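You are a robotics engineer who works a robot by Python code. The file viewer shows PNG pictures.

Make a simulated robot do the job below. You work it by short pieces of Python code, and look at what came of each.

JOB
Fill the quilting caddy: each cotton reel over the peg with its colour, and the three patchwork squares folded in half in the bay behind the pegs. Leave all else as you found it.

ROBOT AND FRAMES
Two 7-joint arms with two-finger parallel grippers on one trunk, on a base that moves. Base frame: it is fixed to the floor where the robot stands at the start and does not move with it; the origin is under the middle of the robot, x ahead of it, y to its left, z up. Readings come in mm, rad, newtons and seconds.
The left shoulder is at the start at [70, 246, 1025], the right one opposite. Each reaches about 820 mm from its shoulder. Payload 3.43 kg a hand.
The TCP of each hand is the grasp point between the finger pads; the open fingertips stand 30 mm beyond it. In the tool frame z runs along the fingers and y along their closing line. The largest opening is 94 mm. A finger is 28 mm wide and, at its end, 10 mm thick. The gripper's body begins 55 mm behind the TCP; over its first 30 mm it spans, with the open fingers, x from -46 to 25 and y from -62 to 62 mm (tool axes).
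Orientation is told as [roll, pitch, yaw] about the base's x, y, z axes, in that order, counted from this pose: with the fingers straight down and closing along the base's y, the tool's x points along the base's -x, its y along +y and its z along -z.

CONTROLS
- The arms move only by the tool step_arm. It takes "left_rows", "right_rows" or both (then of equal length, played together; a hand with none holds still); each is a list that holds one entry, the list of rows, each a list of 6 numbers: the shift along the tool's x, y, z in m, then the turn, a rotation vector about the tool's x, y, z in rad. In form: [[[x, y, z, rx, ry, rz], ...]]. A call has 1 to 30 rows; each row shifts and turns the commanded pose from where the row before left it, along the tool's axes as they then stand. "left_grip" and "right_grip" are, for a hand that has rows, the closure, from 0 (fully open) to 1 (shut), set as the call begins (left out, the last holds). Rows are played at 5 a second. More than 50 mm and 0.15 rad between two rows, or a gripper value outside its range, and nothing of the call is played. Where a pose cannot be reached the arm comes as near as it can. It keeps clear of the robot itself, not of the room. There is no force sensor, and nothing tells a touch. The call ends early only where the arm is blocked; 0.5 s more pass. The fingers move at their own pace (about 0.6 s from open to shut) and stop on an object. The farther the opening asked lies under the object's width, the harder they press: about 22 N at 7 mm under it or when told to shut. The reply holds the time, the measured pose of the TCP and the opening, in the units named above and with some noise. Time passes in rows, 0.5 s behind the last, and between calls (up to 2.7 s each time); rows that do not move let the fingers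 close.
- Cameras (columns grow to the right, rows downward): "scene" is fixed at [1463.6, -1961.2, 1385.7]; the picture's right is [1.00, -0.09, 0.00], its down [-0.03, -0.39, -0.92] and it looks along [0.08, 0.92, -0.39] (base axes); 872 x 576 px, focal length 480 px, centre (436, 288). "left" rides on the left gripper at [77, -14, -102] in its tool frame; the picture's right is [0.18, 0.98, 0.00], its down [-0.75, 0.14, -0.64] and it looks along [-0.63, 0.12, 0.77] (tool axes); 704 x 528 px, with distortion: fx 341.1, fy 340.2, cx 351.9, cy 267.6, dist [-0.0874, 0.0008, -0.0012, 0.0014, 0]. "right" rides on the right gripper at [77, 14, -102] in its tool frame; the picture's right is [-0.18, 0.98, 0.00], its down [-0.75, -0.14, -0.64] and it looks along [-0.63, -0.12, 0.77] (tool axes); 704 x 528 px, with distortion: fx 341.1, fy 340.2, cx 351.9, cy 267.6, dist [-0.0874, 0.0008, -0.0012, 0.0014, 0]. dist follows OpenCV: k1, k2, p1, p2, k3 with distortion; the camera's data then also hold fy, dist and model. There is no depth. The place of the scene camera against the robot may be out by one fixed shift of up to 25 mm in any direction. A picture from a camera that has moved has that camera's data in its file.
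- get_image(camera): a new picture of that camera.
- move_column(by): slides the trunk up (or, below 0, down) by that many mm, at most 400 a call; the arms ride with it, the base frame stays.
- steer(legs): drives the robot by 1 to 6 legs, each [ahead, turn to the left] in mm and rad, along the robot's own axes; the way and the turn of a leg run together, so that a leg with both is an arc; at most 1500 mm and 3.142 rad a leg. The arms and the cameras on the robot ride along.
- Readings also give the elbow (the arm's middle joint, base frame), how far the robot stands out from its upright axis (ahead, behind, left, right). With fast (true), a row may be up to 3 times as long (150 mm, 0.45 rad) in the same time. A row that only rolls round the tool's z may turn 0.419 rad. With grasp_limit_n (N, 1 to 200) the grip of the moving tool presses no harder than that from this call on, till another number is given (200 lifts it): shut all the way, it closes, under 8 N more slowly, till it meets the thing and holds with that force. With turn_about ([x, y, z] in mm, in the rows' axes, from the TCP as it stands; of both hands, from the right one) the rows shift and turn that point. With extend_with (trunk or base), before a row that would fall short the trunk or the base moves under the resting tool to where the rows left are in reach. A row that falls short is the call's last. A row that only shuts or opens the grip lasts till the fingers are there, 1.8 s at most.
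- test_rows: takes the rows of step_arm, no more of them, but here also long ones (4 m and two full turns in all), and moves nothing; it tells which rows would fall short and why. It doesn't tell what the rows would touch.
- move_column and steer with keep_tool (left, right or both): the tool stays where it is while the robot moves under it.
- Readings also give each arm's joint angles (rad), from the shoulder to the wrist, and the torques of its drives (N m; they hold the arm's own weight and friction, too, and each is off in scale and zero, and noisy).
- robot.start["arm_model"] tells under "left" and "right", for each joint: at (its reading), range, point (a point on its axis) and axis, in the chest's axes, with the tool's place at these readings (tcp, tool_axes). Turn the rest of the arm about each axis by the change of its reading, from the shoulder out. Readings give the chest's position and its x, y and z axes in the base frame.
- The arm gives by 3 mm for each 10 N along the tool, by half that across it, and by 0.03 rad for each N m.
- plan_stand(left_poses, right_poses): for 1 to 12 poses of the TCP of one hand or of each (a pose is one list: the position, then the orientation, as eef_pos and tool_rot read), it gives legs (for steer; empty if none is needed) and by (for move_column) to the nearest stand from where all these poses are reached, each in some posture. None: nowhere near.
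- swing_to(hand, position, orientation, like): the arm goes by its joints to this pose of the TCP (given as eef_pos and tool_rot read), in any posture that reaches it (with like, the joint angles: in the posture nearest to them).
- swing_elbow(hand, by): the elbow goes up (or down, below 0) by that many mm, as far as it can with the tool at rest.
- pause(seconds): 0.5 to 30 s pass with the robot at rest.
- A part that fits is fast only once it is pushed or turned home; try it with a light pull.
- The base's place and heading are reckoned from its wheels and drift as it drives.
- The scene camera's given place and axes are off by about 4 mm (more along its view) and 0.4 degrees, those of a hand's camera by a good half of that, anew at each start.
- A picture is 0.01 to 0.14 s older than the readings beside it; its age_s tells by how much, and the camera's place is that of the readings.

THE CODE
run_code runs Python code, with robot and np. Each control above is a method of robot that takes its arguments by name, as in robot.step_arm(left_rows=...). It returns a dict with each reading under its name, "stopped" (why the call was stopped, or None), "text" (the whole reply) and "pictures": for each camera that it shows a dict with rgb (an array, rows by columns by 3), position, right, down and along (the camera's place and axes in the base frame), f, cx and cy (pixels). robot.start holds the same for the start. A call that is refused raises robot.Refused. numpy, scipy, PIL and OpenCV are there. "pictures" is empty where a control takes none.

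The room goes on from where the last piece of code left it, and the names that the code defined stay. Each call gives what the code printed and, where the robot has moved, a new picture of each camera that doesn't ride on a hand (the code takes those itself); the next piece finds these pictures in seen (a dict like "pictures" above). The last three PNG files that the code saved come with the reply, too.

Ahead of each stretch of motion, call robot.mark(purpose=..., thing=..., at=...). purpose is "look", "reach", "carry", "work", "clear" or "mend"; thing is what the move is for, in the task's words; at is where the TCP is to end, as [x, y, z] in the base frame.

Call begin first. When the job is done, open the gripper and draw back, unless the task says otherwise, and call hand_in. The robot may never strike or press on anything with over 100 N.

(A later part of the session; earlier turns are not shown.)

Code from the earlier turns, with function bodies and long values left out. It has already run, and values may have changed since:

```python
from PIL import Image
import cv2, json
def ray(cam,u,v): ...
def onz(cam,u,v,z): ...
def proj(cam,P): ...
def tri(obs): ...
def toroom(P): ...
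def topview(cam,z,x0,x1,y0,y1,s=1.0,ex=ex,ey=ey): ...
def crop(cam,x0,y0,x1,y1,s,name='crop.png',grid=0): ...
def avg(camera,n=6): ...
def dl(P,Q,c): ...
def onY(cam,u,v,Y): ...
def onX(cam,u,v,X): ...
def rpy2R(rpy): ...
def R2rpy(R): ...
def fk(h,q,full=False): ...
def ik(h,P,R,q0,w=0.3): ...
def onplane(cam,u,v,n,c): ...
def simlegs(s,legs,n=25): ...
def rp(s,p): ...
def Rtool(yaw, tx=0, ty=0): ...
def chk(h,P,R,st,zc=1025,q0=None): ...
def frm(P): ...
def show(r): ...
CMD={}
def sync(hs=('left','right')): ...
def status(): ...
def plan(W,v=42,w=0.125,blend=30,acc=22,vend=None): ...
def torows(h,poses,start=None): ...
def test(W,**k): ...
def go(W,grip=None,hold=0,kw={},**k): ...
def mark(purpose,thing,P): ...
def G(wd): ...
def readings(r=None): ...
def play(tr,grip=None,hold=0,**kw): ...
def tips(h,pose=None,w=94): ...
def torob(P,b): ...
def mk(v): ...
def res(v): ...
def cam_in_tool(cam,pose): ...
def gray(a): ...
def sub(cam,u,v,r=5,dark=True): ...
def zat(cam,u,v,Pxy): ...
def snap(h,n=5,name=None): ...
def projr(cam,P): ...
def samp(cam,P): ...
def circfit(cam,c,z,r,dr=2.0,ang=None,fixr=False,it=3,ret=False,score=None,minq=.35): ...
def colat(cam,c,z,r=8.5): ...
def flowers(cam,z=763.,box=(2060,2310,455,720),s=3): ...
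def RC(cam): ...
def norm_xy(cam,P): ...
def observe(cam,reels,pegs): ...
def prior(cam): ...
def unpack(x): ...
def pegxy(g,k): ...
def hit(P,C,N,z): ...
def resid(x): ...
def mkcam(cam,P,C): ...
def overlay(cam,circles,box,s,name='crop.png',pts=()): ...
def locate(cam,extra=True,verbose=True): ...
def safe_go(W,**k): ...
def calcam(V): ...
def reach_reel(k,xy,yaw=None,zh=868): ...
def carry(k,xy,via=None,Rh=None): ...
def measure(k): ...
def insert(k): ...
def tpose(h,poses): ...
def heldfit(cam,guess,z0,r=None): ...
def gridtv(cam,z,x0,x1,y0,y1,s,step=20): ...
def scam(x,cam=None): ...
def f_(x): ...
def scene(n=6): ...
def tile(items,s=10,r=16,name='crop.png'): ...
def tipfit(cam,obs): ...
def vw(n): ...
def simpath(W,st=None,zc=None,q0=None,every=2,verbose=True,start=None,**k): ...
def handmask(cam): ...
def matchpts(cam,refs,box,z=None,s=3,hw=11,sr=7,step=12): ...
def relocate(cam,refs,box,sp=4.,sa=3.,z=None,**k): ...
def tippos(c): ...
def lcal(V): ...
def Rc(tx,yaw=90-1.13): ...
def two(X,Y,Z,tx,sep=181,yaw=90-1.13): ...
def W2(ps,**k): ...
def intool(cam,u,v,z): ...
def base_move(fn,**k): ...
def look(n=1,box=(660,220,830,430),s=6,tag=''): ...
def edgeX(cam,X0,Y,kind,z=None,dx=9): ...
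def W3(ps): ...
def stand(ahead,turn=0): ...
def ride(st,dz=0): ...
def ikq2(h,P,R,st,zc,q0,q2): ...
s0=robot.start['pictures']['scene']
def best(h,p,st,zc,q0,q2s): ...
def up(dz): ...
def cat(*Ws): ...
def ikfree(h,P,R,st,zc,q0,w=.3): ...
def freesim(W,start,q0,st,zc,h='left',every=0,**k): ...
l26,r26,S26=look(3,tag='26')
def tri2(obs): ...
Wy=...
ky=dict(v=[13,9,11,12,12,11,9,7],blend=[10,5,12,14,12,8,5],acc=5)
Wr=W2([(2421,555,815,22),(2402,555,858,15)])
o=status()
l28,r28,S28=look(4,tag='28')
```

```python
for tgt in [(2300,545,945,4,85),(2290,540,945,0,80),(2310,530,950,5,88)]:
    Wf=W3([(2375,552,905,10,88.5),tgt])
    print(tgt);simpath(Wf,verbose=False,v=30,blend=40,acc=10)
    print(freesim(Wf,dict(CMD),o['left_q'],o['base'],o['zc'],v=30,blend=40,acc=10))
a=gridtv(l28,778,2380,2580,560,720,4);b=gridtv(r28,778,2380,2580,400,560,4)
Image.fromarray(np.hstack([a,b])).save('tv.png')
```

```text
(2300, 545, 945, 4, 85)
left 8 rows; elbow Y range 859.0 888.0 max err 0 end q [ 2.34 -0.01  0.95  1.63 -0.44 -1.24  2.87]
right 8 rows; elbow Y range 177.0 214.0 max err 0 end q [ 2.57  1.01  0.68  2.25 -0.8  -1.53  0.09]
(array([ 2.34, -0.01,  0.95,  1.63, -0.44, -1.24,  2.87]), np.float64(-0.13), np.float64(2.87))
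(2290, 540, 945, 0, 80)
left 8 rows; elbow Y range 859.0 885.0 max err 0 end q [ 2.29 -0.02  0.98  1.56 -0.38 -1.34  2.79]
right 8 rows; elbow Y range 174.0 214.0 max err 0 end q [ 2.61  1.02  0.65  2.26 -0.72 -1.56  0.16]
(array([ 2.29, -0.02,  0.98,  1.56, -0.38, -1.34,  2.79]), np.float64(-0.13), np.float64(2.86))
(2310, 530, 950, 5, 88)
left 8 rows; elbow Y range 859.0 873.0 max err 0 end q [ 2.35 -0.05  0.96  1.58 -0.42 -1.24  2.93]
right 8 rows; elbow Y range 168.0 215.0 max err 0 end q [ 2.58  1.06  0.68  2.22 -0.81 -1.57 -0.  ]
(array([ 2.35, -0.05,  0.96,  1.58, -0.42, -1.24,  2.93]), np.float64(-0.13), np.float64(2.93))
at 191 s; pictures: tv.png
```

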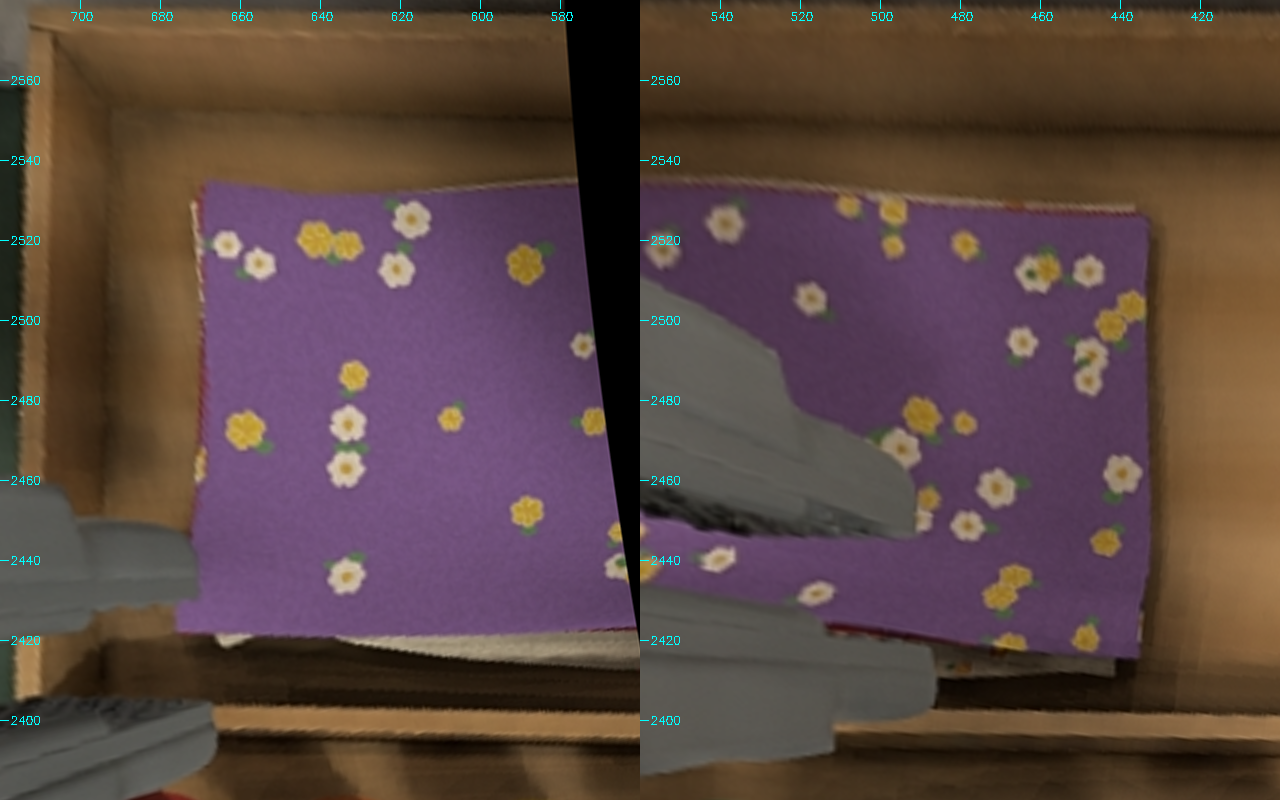

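```python
Wf=W3([(2378,550,905,9,86),(2295,535,945,0,79)])
mark('clear','quilting caddy',Wf['left'][-1][0])
safe_go(Wf,v=30,blend=40,acc=10,grip={'left':0.0,'right':0.0})
o=status()
l29,r29,S29=look(6,tag='29')
A=Image.fromarray(s0['rgb']);B=Image.fromarray(S29['rgb'])
d=np.abs(cv2.GaussianBlur(s0['rgb'].astype(np.float32),(0,0),1)-cv2.GaussianBlur(S29['rgb'].astype(np.float32),(0,0),1)).max(2)
Image.fromarray(np.vstack([np.hstack([s0['rgb'],S29['rgb']]),np.hstack([np.repeat(np.clip(d*4,0,255).astype(np.uint8)[...,None],3,2),np.zeros_like(s0['rgb'])])])).save('cmp.png')
```

```text
left: P [2314.28  622.12  976.2 ] rpy [-0.17 -0.06 79.1 ] w 94.1 elbow [2121.  865. 1296.] q [ 2.34 -0.09  0.91  1.52 -0.27 -1.3   2.69] | err [ 2.01 -1.72 -0.5 ] rot [ 0.02 -0.18  0.1 ]
right: P [2277.77  444.93  976.  ] rpy [ 0.11 -0.06 79.16] w 93.8 elbow [2098.  169. 1235.] q [ 2.6   1.04  0.65  2.26 -0.71 -1.59  0.17] | err [ 0.04 -1.23 -0.7 ] rot [0.08 0.1  0.16]
base [1859.17  628.73] 8.05 zc 1110.0
at 193 s; pictures: scene, lr.png, crop.png, cmp.png
```

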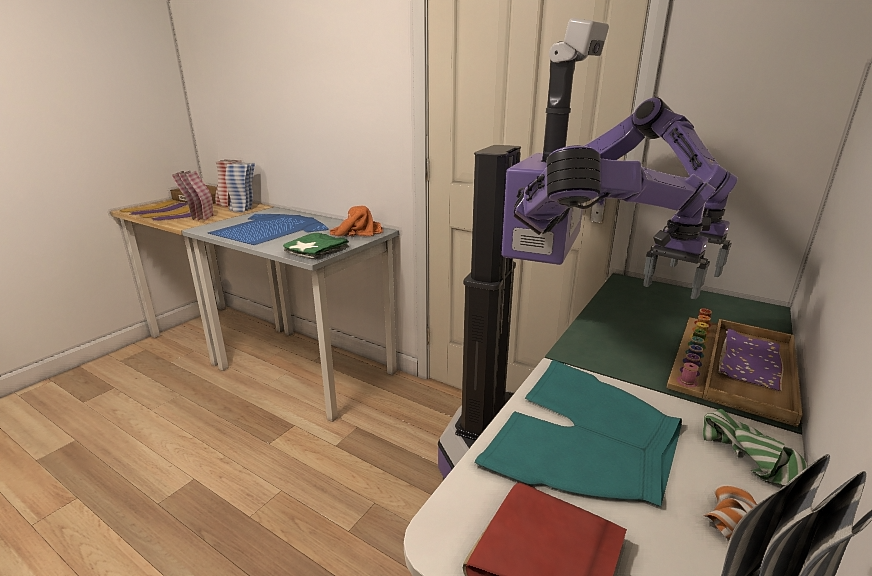

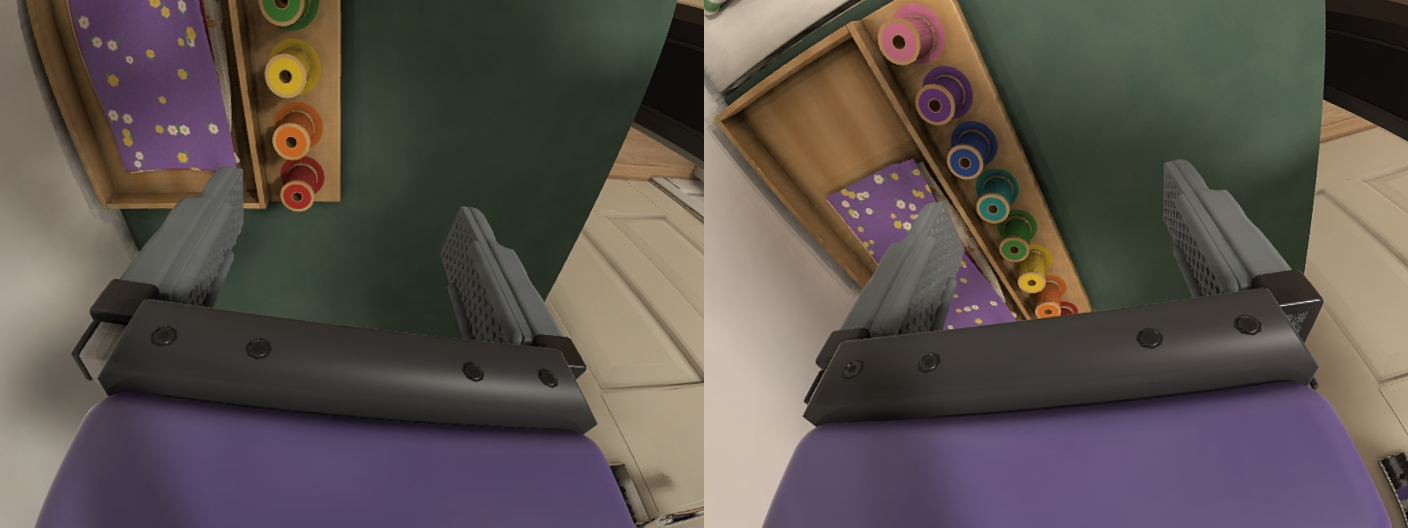

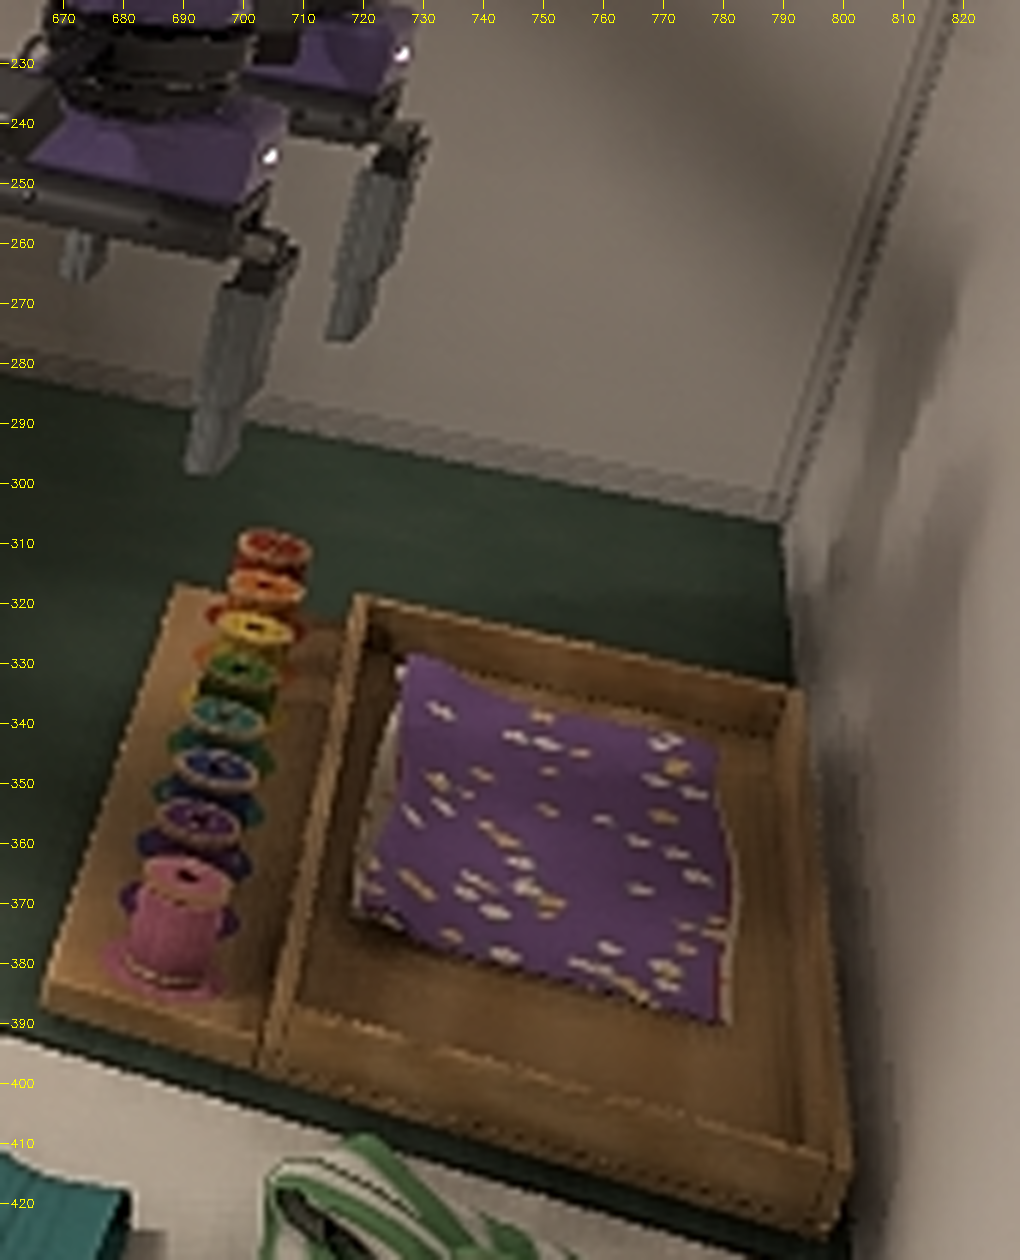

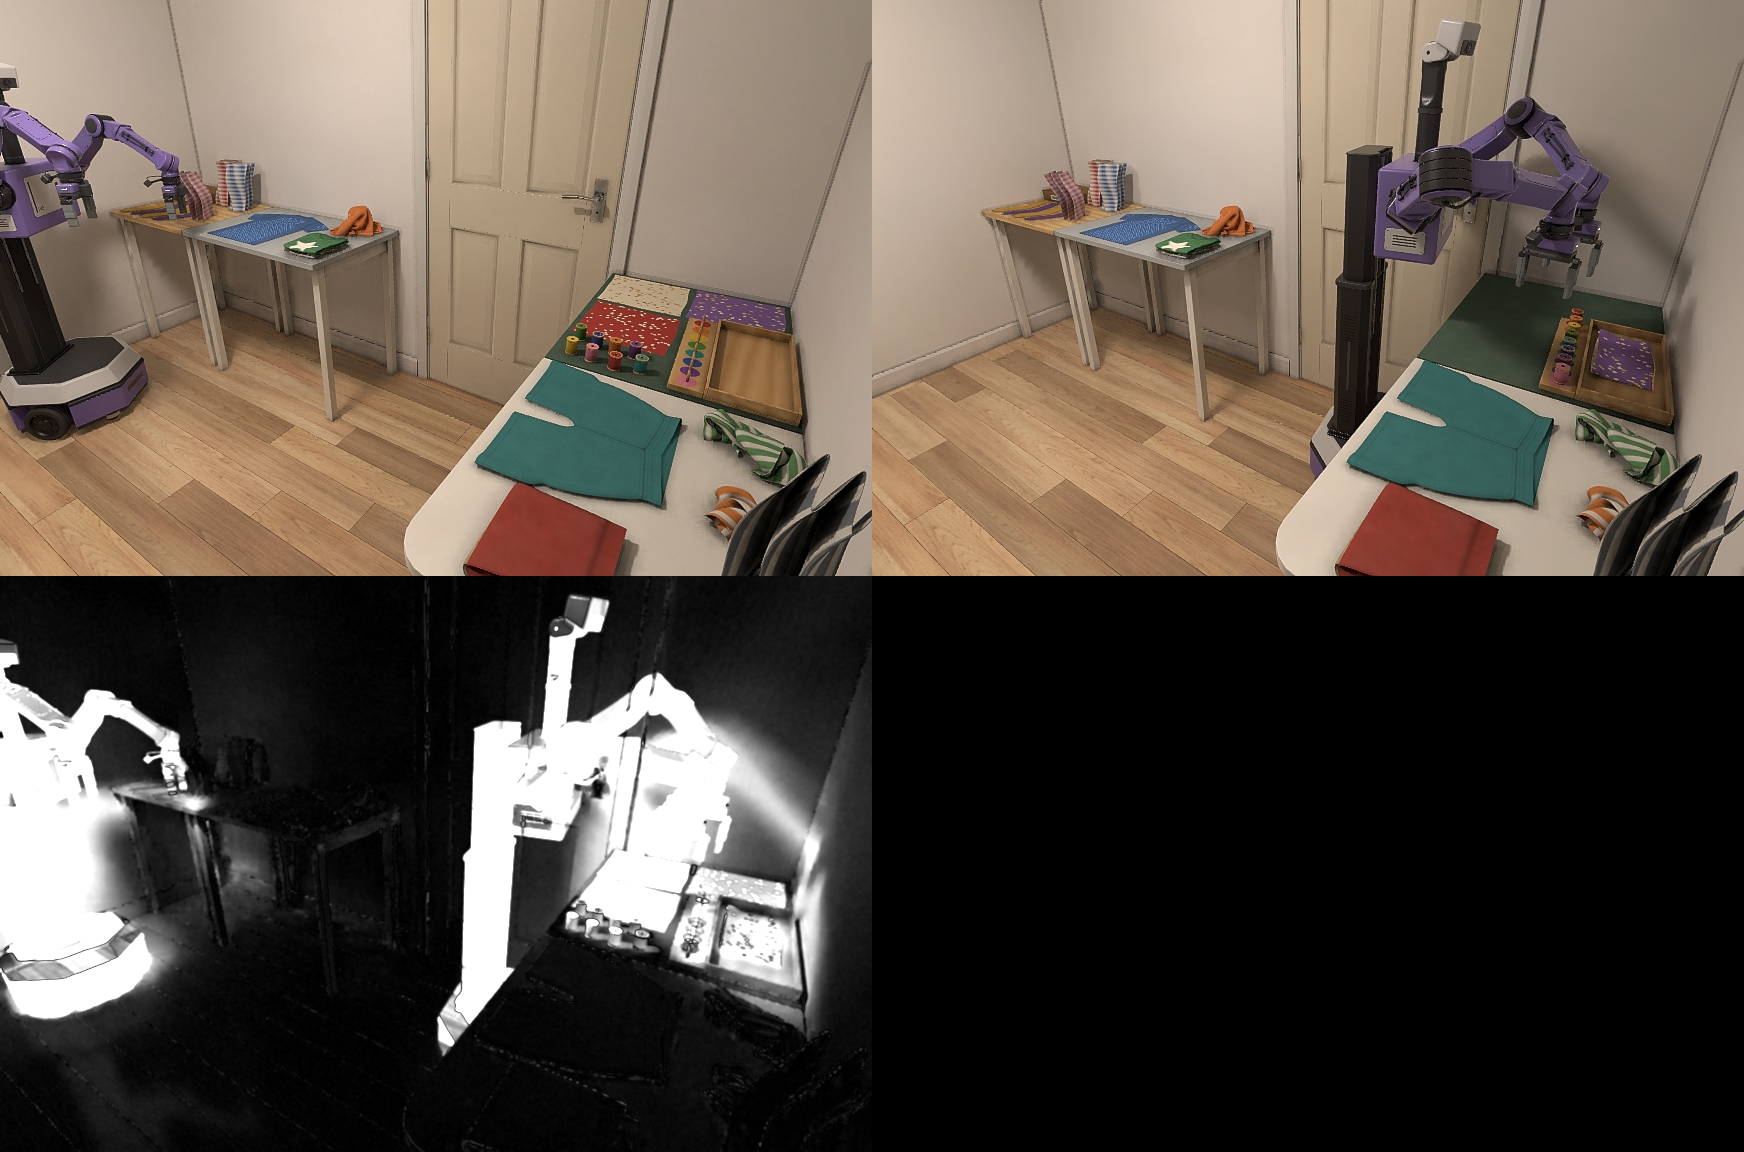

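Request:
hand_in()

```text
Handed in.
```

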